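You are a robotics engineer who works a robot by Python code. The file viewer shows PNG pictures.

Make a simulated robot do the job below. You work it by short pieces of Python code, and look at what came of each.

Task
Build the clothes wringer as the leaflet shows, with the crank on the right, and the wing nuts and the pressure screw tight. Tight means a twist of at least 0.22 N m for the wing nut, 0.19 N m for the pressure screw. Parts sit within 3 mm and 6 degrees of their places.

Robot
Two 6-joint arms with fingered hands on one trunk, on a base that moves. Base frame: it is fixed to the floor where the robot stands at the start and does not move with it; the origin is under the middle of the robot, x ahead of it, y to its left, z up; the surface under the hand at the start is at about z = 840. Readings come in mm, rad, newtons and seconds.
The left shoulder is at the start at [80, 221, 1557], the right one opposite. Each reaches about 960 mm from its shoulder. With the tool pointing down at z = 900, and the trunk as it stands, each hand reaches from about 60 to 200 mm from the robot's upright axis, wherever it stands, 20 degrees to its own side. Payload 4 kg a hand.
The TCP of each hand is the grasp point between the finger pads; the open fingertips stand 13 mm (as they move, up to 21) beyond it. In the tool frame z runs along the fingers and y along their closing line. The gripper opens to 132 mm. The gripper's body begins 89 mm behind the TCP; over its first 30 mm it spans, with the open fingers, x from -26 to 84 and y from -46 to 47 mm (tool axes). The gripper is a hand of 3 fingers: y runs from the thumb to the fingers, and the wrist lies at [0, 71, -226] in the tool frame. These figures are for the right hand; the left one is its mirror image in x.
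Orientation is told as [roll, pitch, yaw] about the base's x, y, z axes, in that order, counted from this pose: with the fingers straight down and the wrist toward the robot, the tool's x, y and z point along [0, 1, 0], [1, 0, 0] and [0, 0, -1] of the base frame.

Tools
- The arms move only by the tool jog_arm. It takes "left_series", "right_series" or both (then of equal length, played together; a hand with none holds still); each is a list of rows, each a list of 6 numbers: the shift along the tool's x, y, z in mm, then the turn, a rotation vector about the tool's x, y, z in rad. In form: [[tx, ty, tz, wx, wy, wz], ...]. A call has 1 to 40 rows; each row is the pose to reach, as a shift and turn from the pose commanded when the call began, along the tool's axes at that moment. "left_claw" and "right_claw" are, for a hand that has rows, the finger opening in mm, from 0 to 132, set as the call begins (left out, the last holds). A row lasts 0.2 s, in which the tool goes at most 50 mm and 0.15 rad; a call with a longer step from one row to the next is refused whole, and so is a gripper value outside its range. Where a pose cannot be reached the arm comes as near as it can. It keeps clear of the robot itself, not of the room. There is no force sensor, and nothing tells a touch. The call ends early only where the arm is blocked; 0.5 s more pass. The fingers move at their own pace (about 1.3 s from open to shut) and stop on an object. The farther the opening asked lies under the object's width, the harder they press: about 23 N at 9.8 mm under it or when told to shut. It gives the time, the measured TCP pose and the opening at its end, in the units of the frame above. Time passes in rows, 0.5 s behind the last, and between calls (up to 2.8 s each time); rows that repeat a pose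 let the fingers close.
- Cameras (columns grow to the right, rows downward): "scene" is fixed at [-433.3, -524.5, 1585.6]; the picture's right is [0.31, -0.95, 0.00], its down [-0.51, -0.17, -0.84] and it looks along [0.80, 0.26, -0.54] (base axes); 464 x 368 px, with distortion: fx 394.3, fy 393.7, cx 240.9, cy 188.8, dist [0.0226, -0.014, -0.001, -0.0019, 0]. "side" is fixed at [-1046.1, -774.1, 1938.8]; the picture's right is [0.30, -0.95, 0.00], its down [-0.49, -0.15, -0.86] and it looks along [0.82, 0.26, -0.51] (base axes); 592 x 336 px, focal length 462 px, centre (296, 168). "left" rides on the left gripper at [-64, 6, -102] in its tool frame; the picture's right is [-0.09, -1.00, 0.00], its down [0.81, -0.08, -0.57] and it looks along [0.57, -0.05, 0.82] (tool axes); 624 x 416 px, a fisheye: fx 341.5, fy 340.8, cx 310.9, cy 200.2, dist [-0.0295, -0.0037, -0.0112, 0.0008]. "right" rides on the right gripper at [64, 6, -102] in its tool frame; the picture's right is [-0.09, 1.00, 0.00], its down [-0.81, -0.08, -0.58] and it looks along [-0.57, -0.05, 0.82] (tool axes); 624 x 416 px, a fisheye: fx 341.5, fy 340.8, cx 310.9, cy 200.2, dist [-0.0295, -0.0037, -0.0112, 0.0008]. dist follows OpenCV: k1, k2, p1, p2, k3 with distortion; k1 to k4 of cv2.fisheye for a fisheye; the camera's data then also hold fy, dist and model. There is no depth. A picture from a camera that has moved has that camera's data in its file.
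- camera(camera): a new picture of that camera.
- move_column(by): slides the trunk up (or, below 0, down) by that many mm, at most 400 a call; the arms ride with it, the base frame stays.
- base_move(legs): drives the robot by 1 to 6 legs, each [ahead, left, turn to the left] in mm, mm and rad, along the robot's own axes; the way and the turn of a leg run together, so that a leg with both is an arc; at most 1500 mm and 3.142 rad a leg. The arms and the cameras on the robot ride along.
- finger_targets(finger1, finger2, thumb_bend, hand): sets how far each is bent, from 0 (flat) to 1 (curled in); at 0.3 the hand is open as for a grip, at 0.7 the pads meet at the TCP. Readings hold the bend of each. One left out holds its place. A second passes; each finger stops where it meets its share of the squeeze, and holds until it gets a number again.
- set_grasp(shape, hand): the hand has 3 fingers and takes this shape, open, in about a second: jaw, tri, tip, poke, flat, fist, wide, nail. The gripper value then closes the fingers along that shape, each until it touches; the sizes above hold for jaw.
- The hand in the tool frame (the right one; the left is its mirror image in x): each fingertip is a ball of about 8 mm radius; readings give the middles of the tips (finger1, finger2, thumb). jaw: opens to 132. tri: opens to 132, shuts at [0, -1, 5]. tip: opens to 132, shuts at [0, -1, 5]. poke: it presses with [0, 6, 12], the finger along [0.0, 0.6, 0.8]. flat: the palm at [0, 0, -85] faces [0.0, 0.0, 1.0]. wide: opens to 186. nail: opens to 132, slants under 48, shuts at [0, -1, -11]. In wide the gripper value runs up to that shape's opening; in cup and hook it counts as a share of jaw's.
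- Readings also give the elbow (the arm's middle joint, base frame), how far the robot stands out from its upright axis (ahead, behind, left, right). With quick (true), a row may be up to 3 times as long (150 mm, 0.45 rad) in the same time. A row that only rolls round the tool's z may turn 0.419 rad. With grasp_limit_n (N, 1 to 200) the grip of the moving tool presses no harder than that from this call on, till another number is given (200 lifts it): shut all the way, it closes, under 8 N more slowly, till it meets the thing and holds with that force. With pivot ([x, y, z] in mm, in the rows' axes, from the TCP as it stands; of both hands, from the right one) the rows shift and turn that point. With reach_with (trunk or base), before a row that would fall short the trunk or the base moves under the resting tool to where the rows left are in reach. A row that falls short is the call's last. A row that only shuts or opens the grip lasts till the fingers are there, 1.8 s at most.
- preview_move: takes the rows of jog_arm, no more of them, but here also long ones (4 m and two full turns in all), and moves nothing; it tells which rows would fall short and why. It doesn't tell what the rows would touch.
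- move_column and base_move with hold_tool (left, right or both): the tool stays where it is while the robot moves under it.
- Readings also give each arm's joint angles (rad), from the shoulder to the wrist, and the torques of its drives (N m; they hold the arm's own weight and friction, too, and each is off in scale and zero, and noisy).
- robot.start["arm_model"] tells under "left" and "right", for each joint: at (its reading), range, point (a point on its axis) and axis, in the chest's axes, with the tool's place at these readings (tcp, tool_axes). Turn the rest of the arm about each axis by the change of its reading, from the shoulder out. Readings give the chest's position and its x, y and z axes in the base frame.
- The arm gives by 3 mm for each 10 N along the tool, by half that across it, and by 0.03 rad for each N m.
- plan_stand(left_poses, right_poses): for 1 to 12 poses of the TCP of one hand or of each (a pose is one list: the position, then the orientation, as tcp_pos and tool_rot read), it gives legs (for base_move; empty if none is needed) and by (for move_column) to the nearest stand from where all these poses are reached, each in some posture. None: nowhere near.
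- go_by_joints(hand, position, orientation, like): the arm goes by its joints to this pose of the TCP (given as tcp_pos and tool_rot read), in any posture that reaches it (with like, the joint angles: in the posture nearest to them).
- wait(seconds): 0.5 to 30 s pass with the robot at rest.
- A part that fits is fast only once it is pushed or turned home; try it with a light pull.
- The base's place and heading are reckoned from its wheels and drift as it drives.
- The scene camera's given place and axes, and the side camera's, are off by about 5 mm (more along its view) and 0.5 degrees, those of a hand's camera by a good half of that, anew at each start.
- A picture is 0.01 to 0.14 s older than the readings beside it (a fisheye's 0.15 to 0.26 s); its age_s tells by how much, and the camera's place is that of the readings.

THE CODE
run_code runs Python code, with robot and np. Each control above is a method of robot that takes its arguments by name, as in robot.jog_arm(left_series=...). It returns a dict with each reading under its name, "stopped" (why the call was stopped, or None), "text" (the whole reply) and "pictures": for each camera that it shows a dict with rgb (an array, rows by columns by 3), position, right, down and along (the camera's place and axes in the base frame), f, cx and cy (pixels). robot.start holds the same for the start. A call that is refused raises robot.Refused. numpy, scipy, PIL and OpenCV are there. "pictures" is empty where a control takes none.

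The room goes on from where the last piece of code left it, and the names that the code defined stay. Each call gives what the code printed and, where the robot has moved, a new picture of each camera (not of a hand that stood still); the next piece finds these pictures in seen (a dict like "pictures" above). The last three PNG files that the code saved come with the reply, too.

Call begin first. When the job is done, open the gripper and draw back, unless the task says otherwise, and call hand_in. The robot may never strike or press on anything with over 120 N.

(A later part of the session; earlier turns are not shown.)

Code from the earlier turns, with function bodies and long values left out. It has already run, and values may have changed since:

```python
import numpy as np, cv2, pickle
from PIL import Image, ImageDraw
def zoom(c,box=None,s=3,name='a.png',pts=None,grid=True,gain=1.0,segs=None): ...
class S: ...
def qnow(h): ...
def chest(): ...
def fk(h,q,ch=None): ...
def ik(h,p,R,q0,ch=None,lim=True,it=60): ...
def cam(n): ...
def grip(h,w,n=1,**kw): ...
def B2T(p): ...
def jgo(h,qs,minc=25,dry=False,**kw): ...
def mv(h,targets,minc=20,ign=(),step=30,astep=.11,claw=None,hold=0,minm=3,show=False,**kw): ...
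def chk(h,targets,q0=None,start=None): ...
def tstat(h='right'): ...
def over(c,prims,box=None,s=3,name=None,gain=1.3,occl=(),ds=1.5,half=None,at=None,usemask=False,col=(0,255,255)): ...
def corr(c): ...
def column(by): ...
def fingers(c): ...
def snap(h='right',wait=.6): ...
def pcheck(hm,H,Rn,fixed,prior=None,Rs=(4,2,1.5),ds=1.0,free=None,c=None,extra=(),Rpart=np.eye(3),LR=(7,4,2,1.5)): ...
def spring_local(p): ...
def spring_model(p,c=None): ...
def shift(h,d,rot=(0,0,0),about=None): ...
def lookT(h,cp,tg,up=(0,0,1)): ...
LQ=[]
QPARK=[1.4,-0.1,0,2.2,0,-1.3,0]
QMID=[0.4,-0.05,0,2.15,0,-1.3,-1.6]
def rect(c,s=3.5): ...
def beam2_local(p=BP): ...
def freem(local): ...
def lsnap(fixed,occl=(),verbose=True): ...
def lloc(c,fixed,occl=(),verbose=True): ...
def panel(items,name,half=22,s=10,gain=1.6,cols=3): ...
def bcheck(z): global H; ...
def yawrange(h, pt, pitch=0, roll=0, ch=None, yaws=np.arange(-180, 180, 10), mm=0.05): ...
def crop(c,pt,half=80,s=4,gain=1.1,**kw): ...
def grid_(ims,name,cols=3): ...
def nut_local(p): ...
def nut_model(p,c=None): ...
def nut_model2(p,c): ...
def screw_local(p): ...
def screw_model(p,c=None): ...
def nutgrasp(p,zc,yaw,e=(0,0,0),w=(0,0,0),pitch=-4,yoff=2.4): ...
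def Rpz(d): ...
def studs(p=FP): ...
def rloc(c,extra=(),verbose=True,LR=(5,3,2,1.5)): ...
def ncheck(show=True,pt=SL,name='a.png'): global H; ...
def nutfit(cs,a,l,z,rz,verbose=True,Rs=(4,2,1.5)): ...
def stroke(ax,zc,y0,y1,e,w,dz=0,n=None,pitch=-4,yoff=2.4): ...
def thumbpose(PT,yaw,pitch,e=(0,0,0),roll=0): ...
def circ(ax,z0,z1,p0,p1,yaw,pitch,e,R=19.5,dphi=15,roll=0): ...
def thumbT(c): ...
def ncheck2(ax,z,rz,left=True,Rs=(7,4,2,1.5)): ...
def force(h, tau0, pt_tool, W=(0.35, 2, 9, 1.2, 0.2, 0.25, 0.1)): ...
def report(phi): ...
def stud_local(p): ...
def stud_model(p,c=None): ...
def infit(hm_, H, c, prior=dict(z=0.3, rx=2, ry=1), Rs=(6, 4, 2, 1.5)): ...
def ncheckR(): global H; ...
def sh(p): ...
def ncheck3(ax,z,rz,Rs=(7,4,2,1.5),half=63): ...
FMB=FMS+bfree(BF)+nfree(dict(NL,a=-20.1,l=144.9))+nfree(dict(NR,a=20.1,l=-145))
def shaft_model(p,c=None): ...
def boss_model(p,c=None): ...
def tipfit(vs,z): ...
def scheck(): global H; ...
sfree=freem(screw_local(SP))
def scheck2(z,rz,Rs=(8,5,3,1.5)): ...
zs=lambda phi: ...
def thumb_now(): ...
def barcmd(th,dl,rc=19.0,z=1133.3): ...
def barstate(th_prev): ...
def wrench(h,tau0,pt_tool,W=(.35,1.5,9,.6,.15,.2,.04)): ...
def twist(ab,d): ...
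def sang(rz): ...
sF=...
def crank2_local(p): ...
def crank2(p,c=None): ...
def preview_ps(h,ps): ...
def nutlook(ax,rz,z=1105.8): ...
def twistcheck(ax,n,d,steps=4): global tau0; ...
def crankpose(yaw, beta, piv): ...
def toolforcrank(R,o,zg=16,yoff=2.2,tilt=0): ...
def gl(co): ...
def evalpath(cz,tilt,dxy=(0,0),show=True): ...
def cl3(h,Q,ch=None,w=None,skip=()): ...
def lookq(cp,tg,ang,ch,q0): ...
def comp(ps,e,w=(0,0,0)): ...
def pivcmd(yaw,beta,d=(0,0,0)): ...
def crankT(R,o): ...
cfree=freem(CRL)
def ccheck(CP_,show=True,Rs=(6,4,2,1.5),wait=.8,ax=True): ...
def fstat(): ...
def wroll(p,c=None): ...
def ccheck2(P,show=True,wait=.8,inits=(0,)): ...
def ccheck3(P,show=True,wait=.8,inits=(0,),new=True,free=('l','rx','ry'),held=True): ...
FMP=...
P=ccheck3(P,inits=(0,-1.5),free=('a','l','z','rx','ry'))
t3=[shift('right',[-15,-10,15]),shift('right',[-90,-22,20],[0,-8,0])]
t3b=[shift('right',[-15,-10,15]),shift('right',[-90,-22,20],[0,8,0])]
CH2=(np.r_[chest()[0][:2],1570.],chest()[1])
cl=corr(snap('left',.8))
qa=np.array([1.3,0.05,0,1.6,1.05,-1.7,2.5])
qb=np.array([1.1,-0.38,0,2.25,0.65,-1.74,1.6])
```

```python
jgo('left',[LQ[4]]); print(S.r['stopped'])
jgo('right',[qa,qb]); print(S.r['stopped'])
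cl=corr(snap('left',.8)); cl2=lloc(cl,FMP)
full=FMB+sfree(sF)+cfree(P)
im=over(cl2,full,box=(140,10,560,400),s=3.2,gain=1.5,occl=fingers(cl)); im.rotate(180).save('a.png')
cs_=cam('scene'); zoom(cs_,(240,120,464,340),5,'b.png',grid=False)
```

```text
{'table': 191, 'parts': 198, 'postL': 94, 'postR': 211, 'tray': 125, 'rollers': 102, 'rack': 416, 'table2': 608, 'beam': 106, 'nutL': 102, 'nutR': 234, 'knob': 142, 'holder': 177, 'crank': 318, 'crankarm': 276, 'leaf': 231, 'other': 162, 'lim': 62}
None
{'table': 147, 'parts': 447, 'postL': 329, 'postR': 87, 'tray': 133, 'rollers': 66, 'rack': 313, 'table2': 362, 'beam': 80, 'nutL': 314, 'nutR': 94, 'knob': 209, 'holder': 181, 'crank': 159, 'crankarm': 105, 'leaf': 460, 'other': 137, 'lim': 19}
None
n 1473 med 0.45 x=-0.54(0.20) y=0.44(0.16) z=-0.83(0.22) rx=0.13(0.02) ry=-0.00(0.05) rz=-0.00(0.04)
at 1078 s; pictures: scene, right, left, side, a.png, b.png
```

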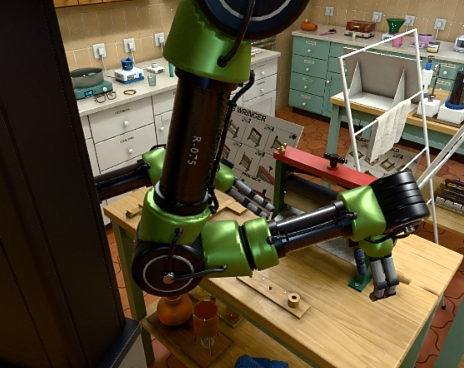

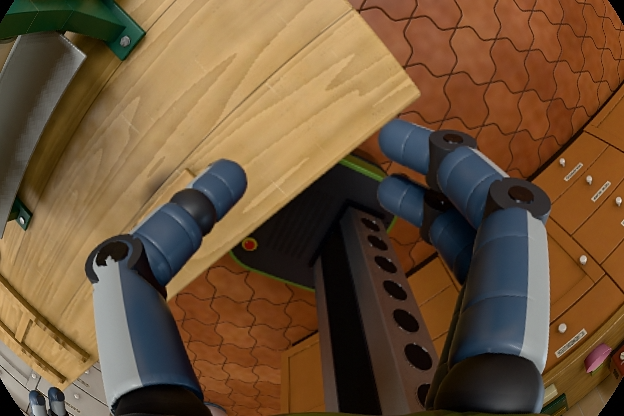

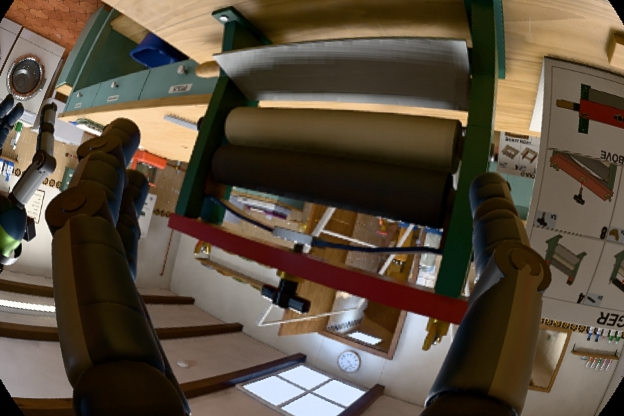

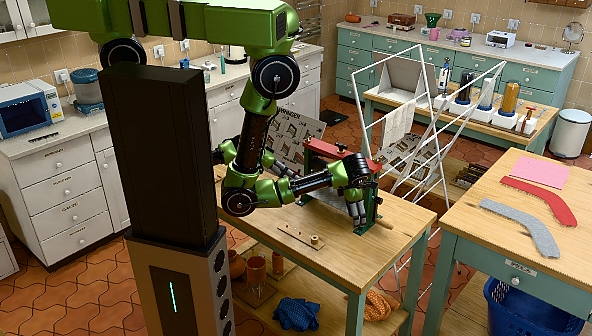

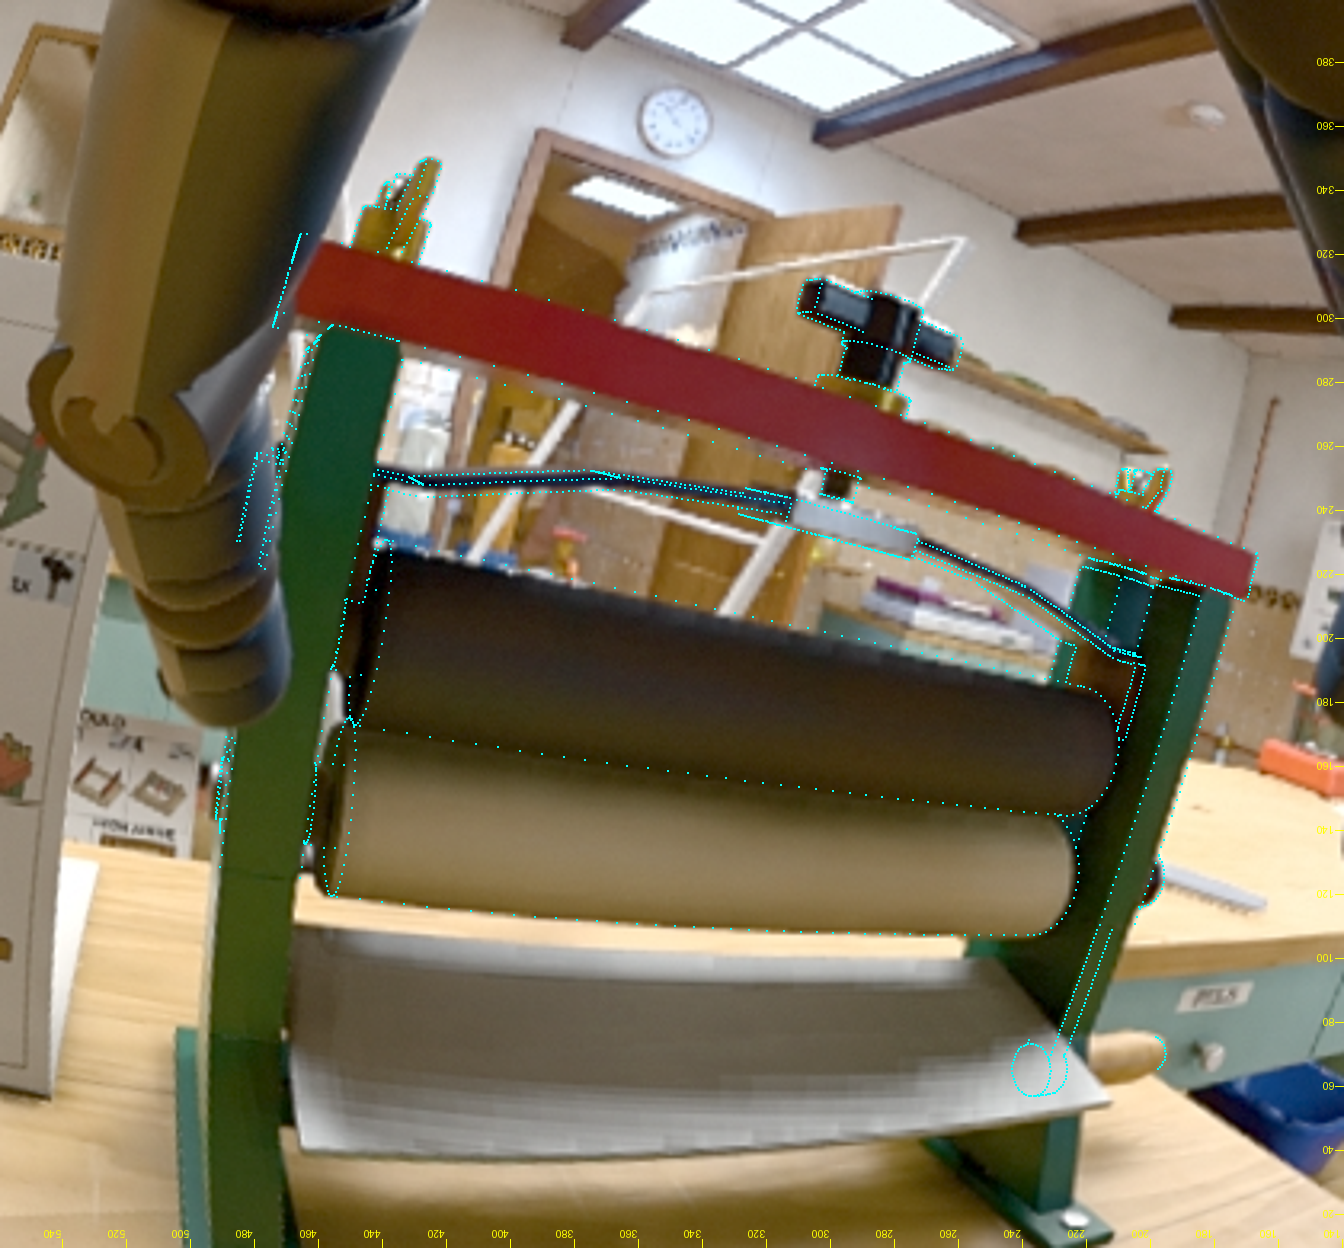

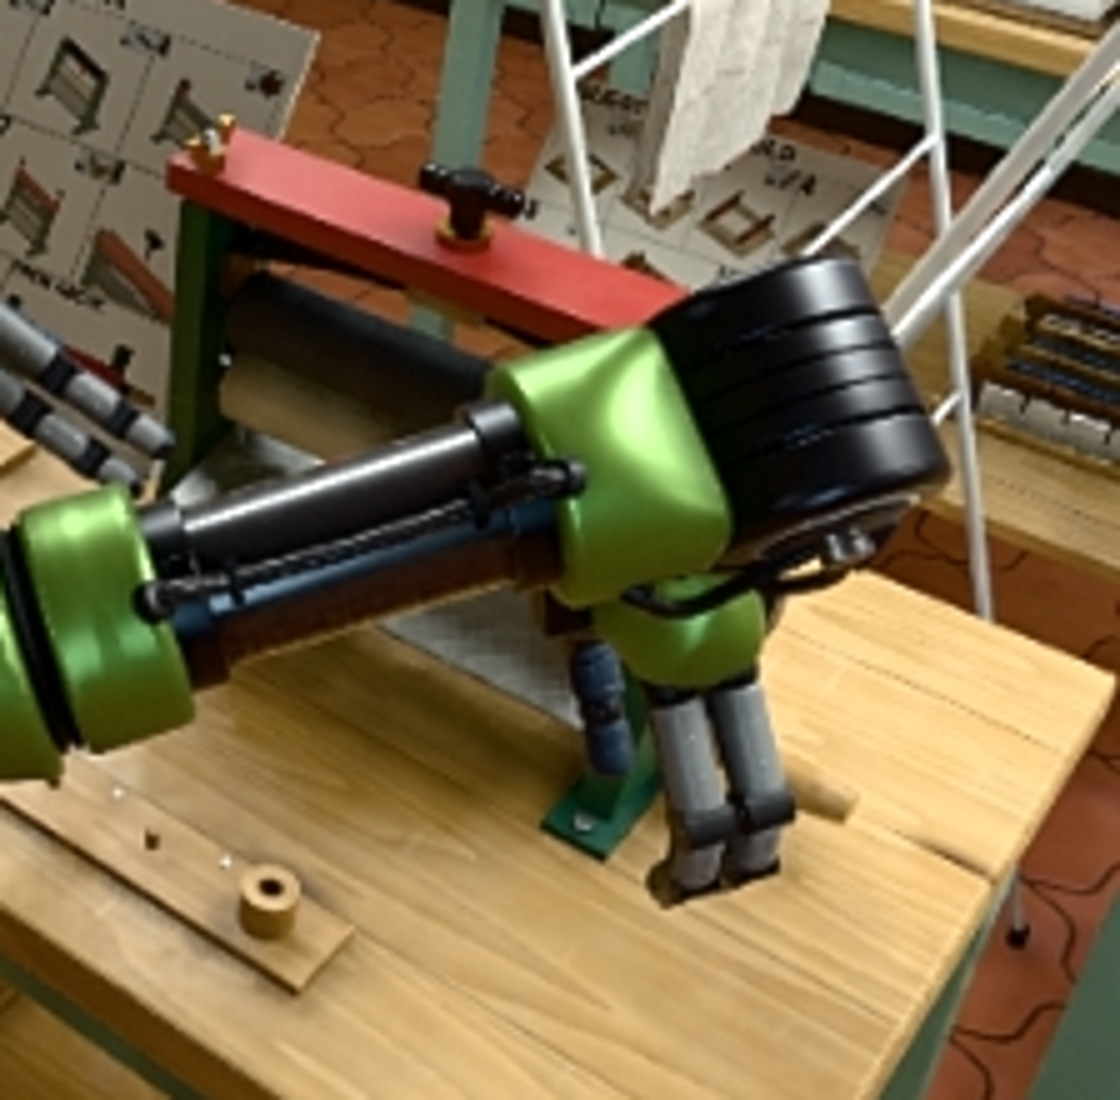

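```python
jgo('left',[QMID,QPARK]); print(S.r['stopped'])
qc=np.array([1.45,-0.42,0,2.25,0.65,-1.74,1.6]); print(B2T(fk('right',qc)[0]))
jgo('right',[qc]); print(S.r['stopped'])
grip('right',132); tstat('right'); tstat('left')
cs_=cam('scene'); sd_=cam('side')
zoom(cs_,(200,90,464,340),4,'a.png',grid=False)
zoom(sd_,(190,90,470,300),4,'b.png',grid=False)
Image.fromarray(np.hstack([robot.start['pictures']['side']['rgb'],sd_['rgb']])).save('c.png')
```

```text
{'table': 195, 'parts': 180, 'postL': 93, 'postR': 246, 'tray': 135, 'rollers': 99, 'rack': 397, 'table2': 631, 'beam': 101, 'nutL': 93, 'nutR': 258, 'knob': 166, 'holder': 187, 'crank': 337, 'crankarm': 297, 'leaf': 218, 'other': 157, 'lim': 36}
None
[-292.37 -281.33 1033.03]
{'table': 179, 'parts': 428, 'postL': 353, 'postR': 162, 'tray': 191, 'rollers': 167, 'rack': 468, 'table2': 498, 'beam': 164, 'nutL': 339, 'nutR': 194, 'knob': 239, 'holder': 199, 'crank': 240, 'crankarm': 196, 'leaf': 487, 'other': 165, 'lim': 26}
None
width 130.5 bend [0.3, 0.3, 0.3]
right t=1091 T [-292.24 -278.32 1029.5 ] err [ 0.12  3.01 -3.53] [-0.02 -0.35 -0.14] w 130.5 q [ 1.47 -0.43  0.    2.25  0.66 -1.74  1.58] tau [ 1.82  1.48  2.    9.43  1.02  0.26 -0.04]
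left t=1091 T [-763.31  820.9  1243.5 ] err [ 1.04 -3.77 -2.22] [ 0.03  0.06 -0.06] w 132.1 q [ 1.41 -0.11  0.    2.21  0.01 -1.3  -0.01] tau [-0.09  7.33  1.12  8.73 -0.03  0.62 -0.09]
at 1091 s; pictures: scene, right, left, side, a.png, b.png, c.png
```

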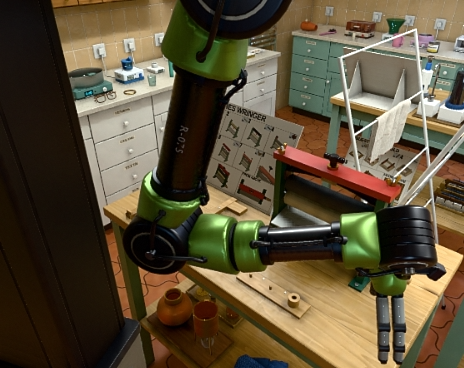

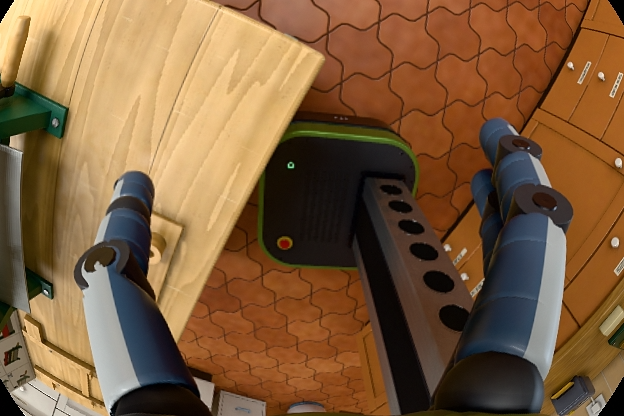

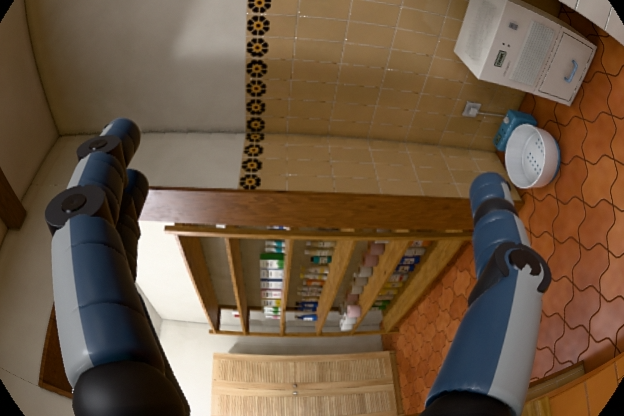

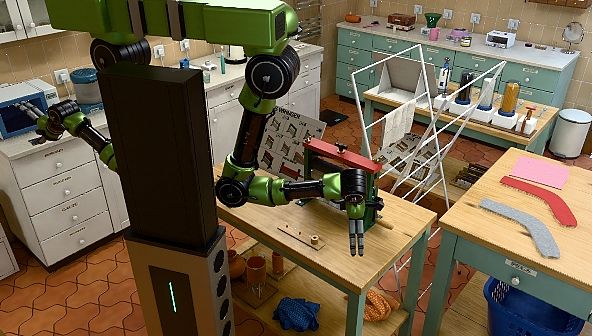

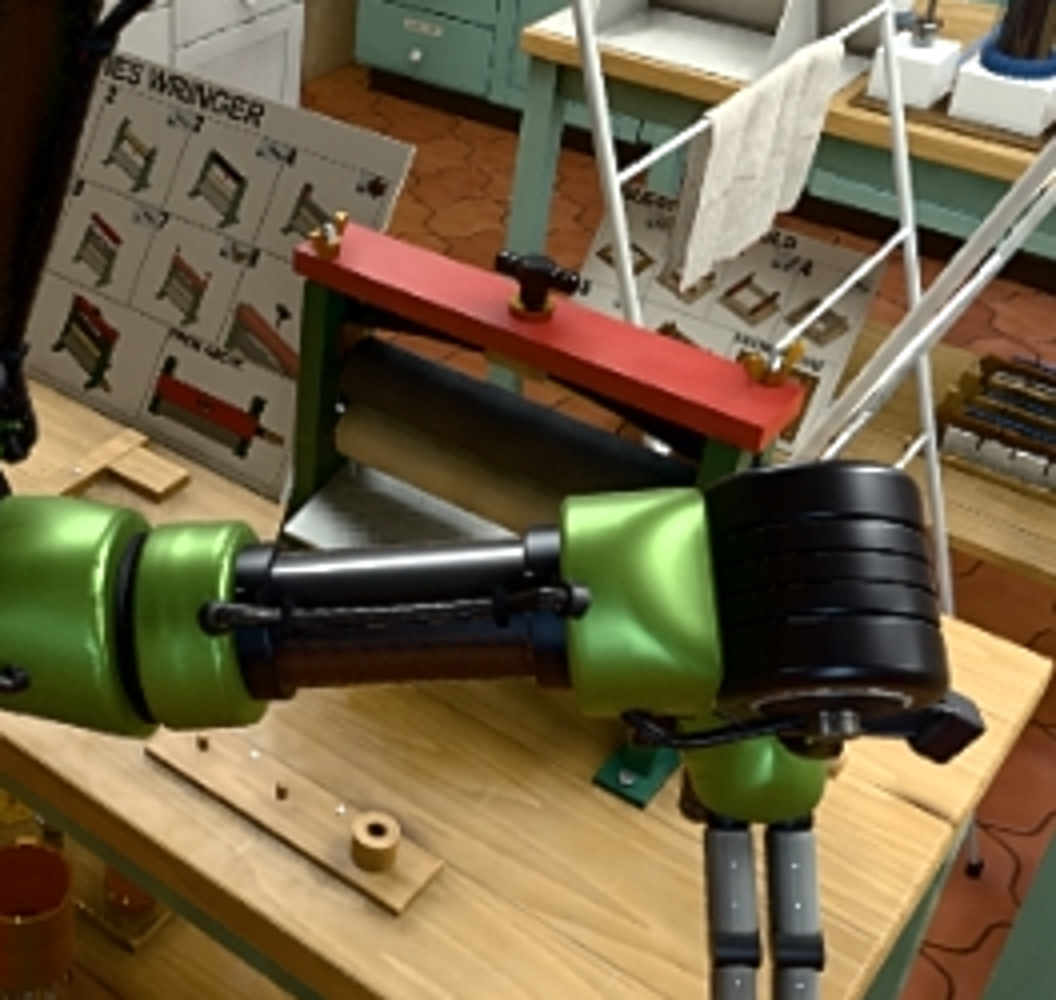

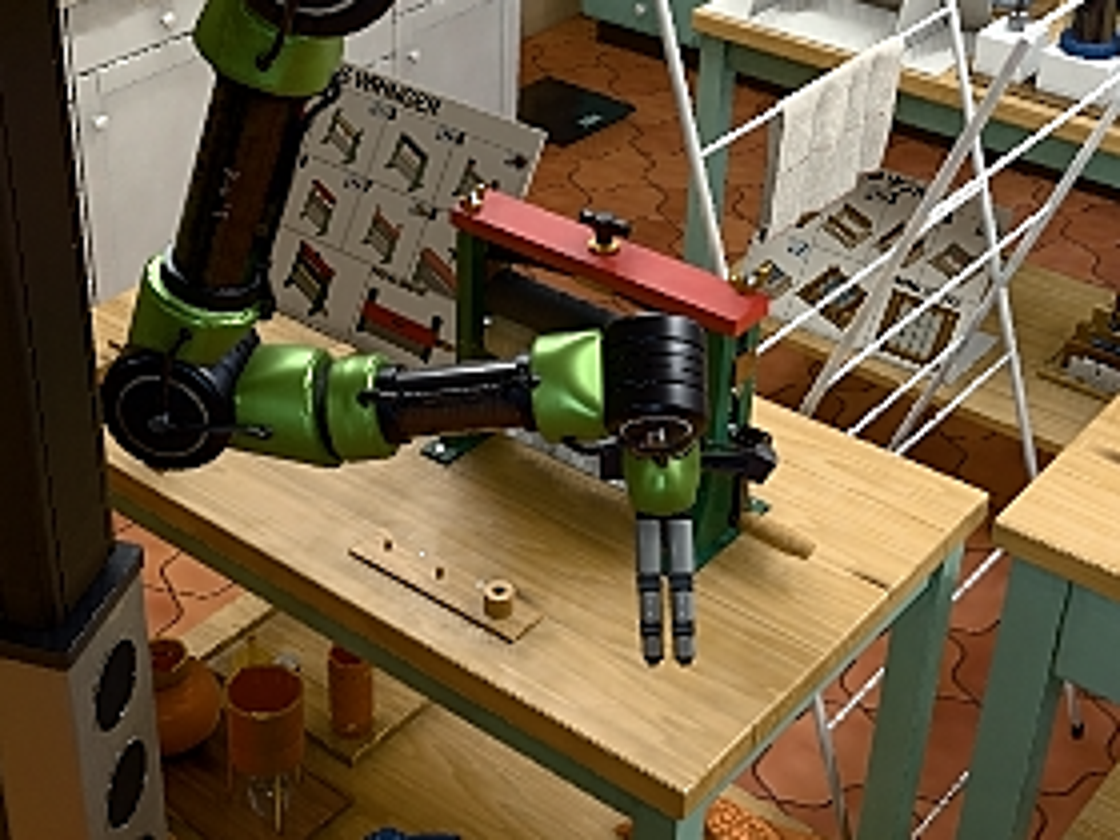

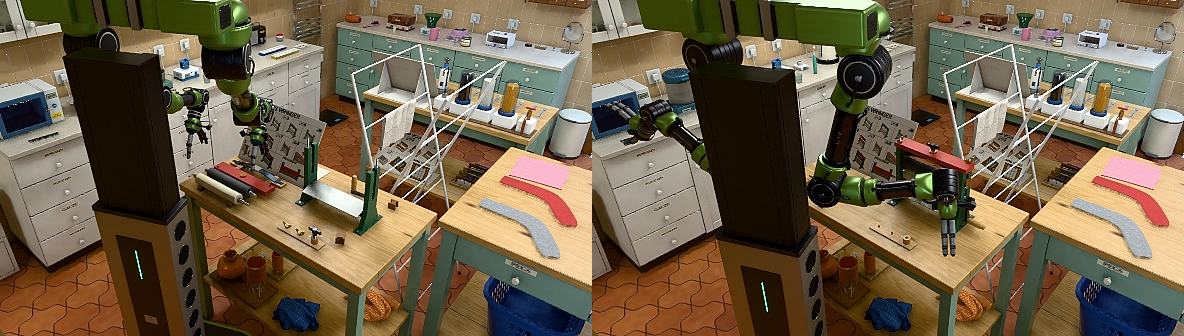

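Request:
hand_in()

```text
Handed in.
```

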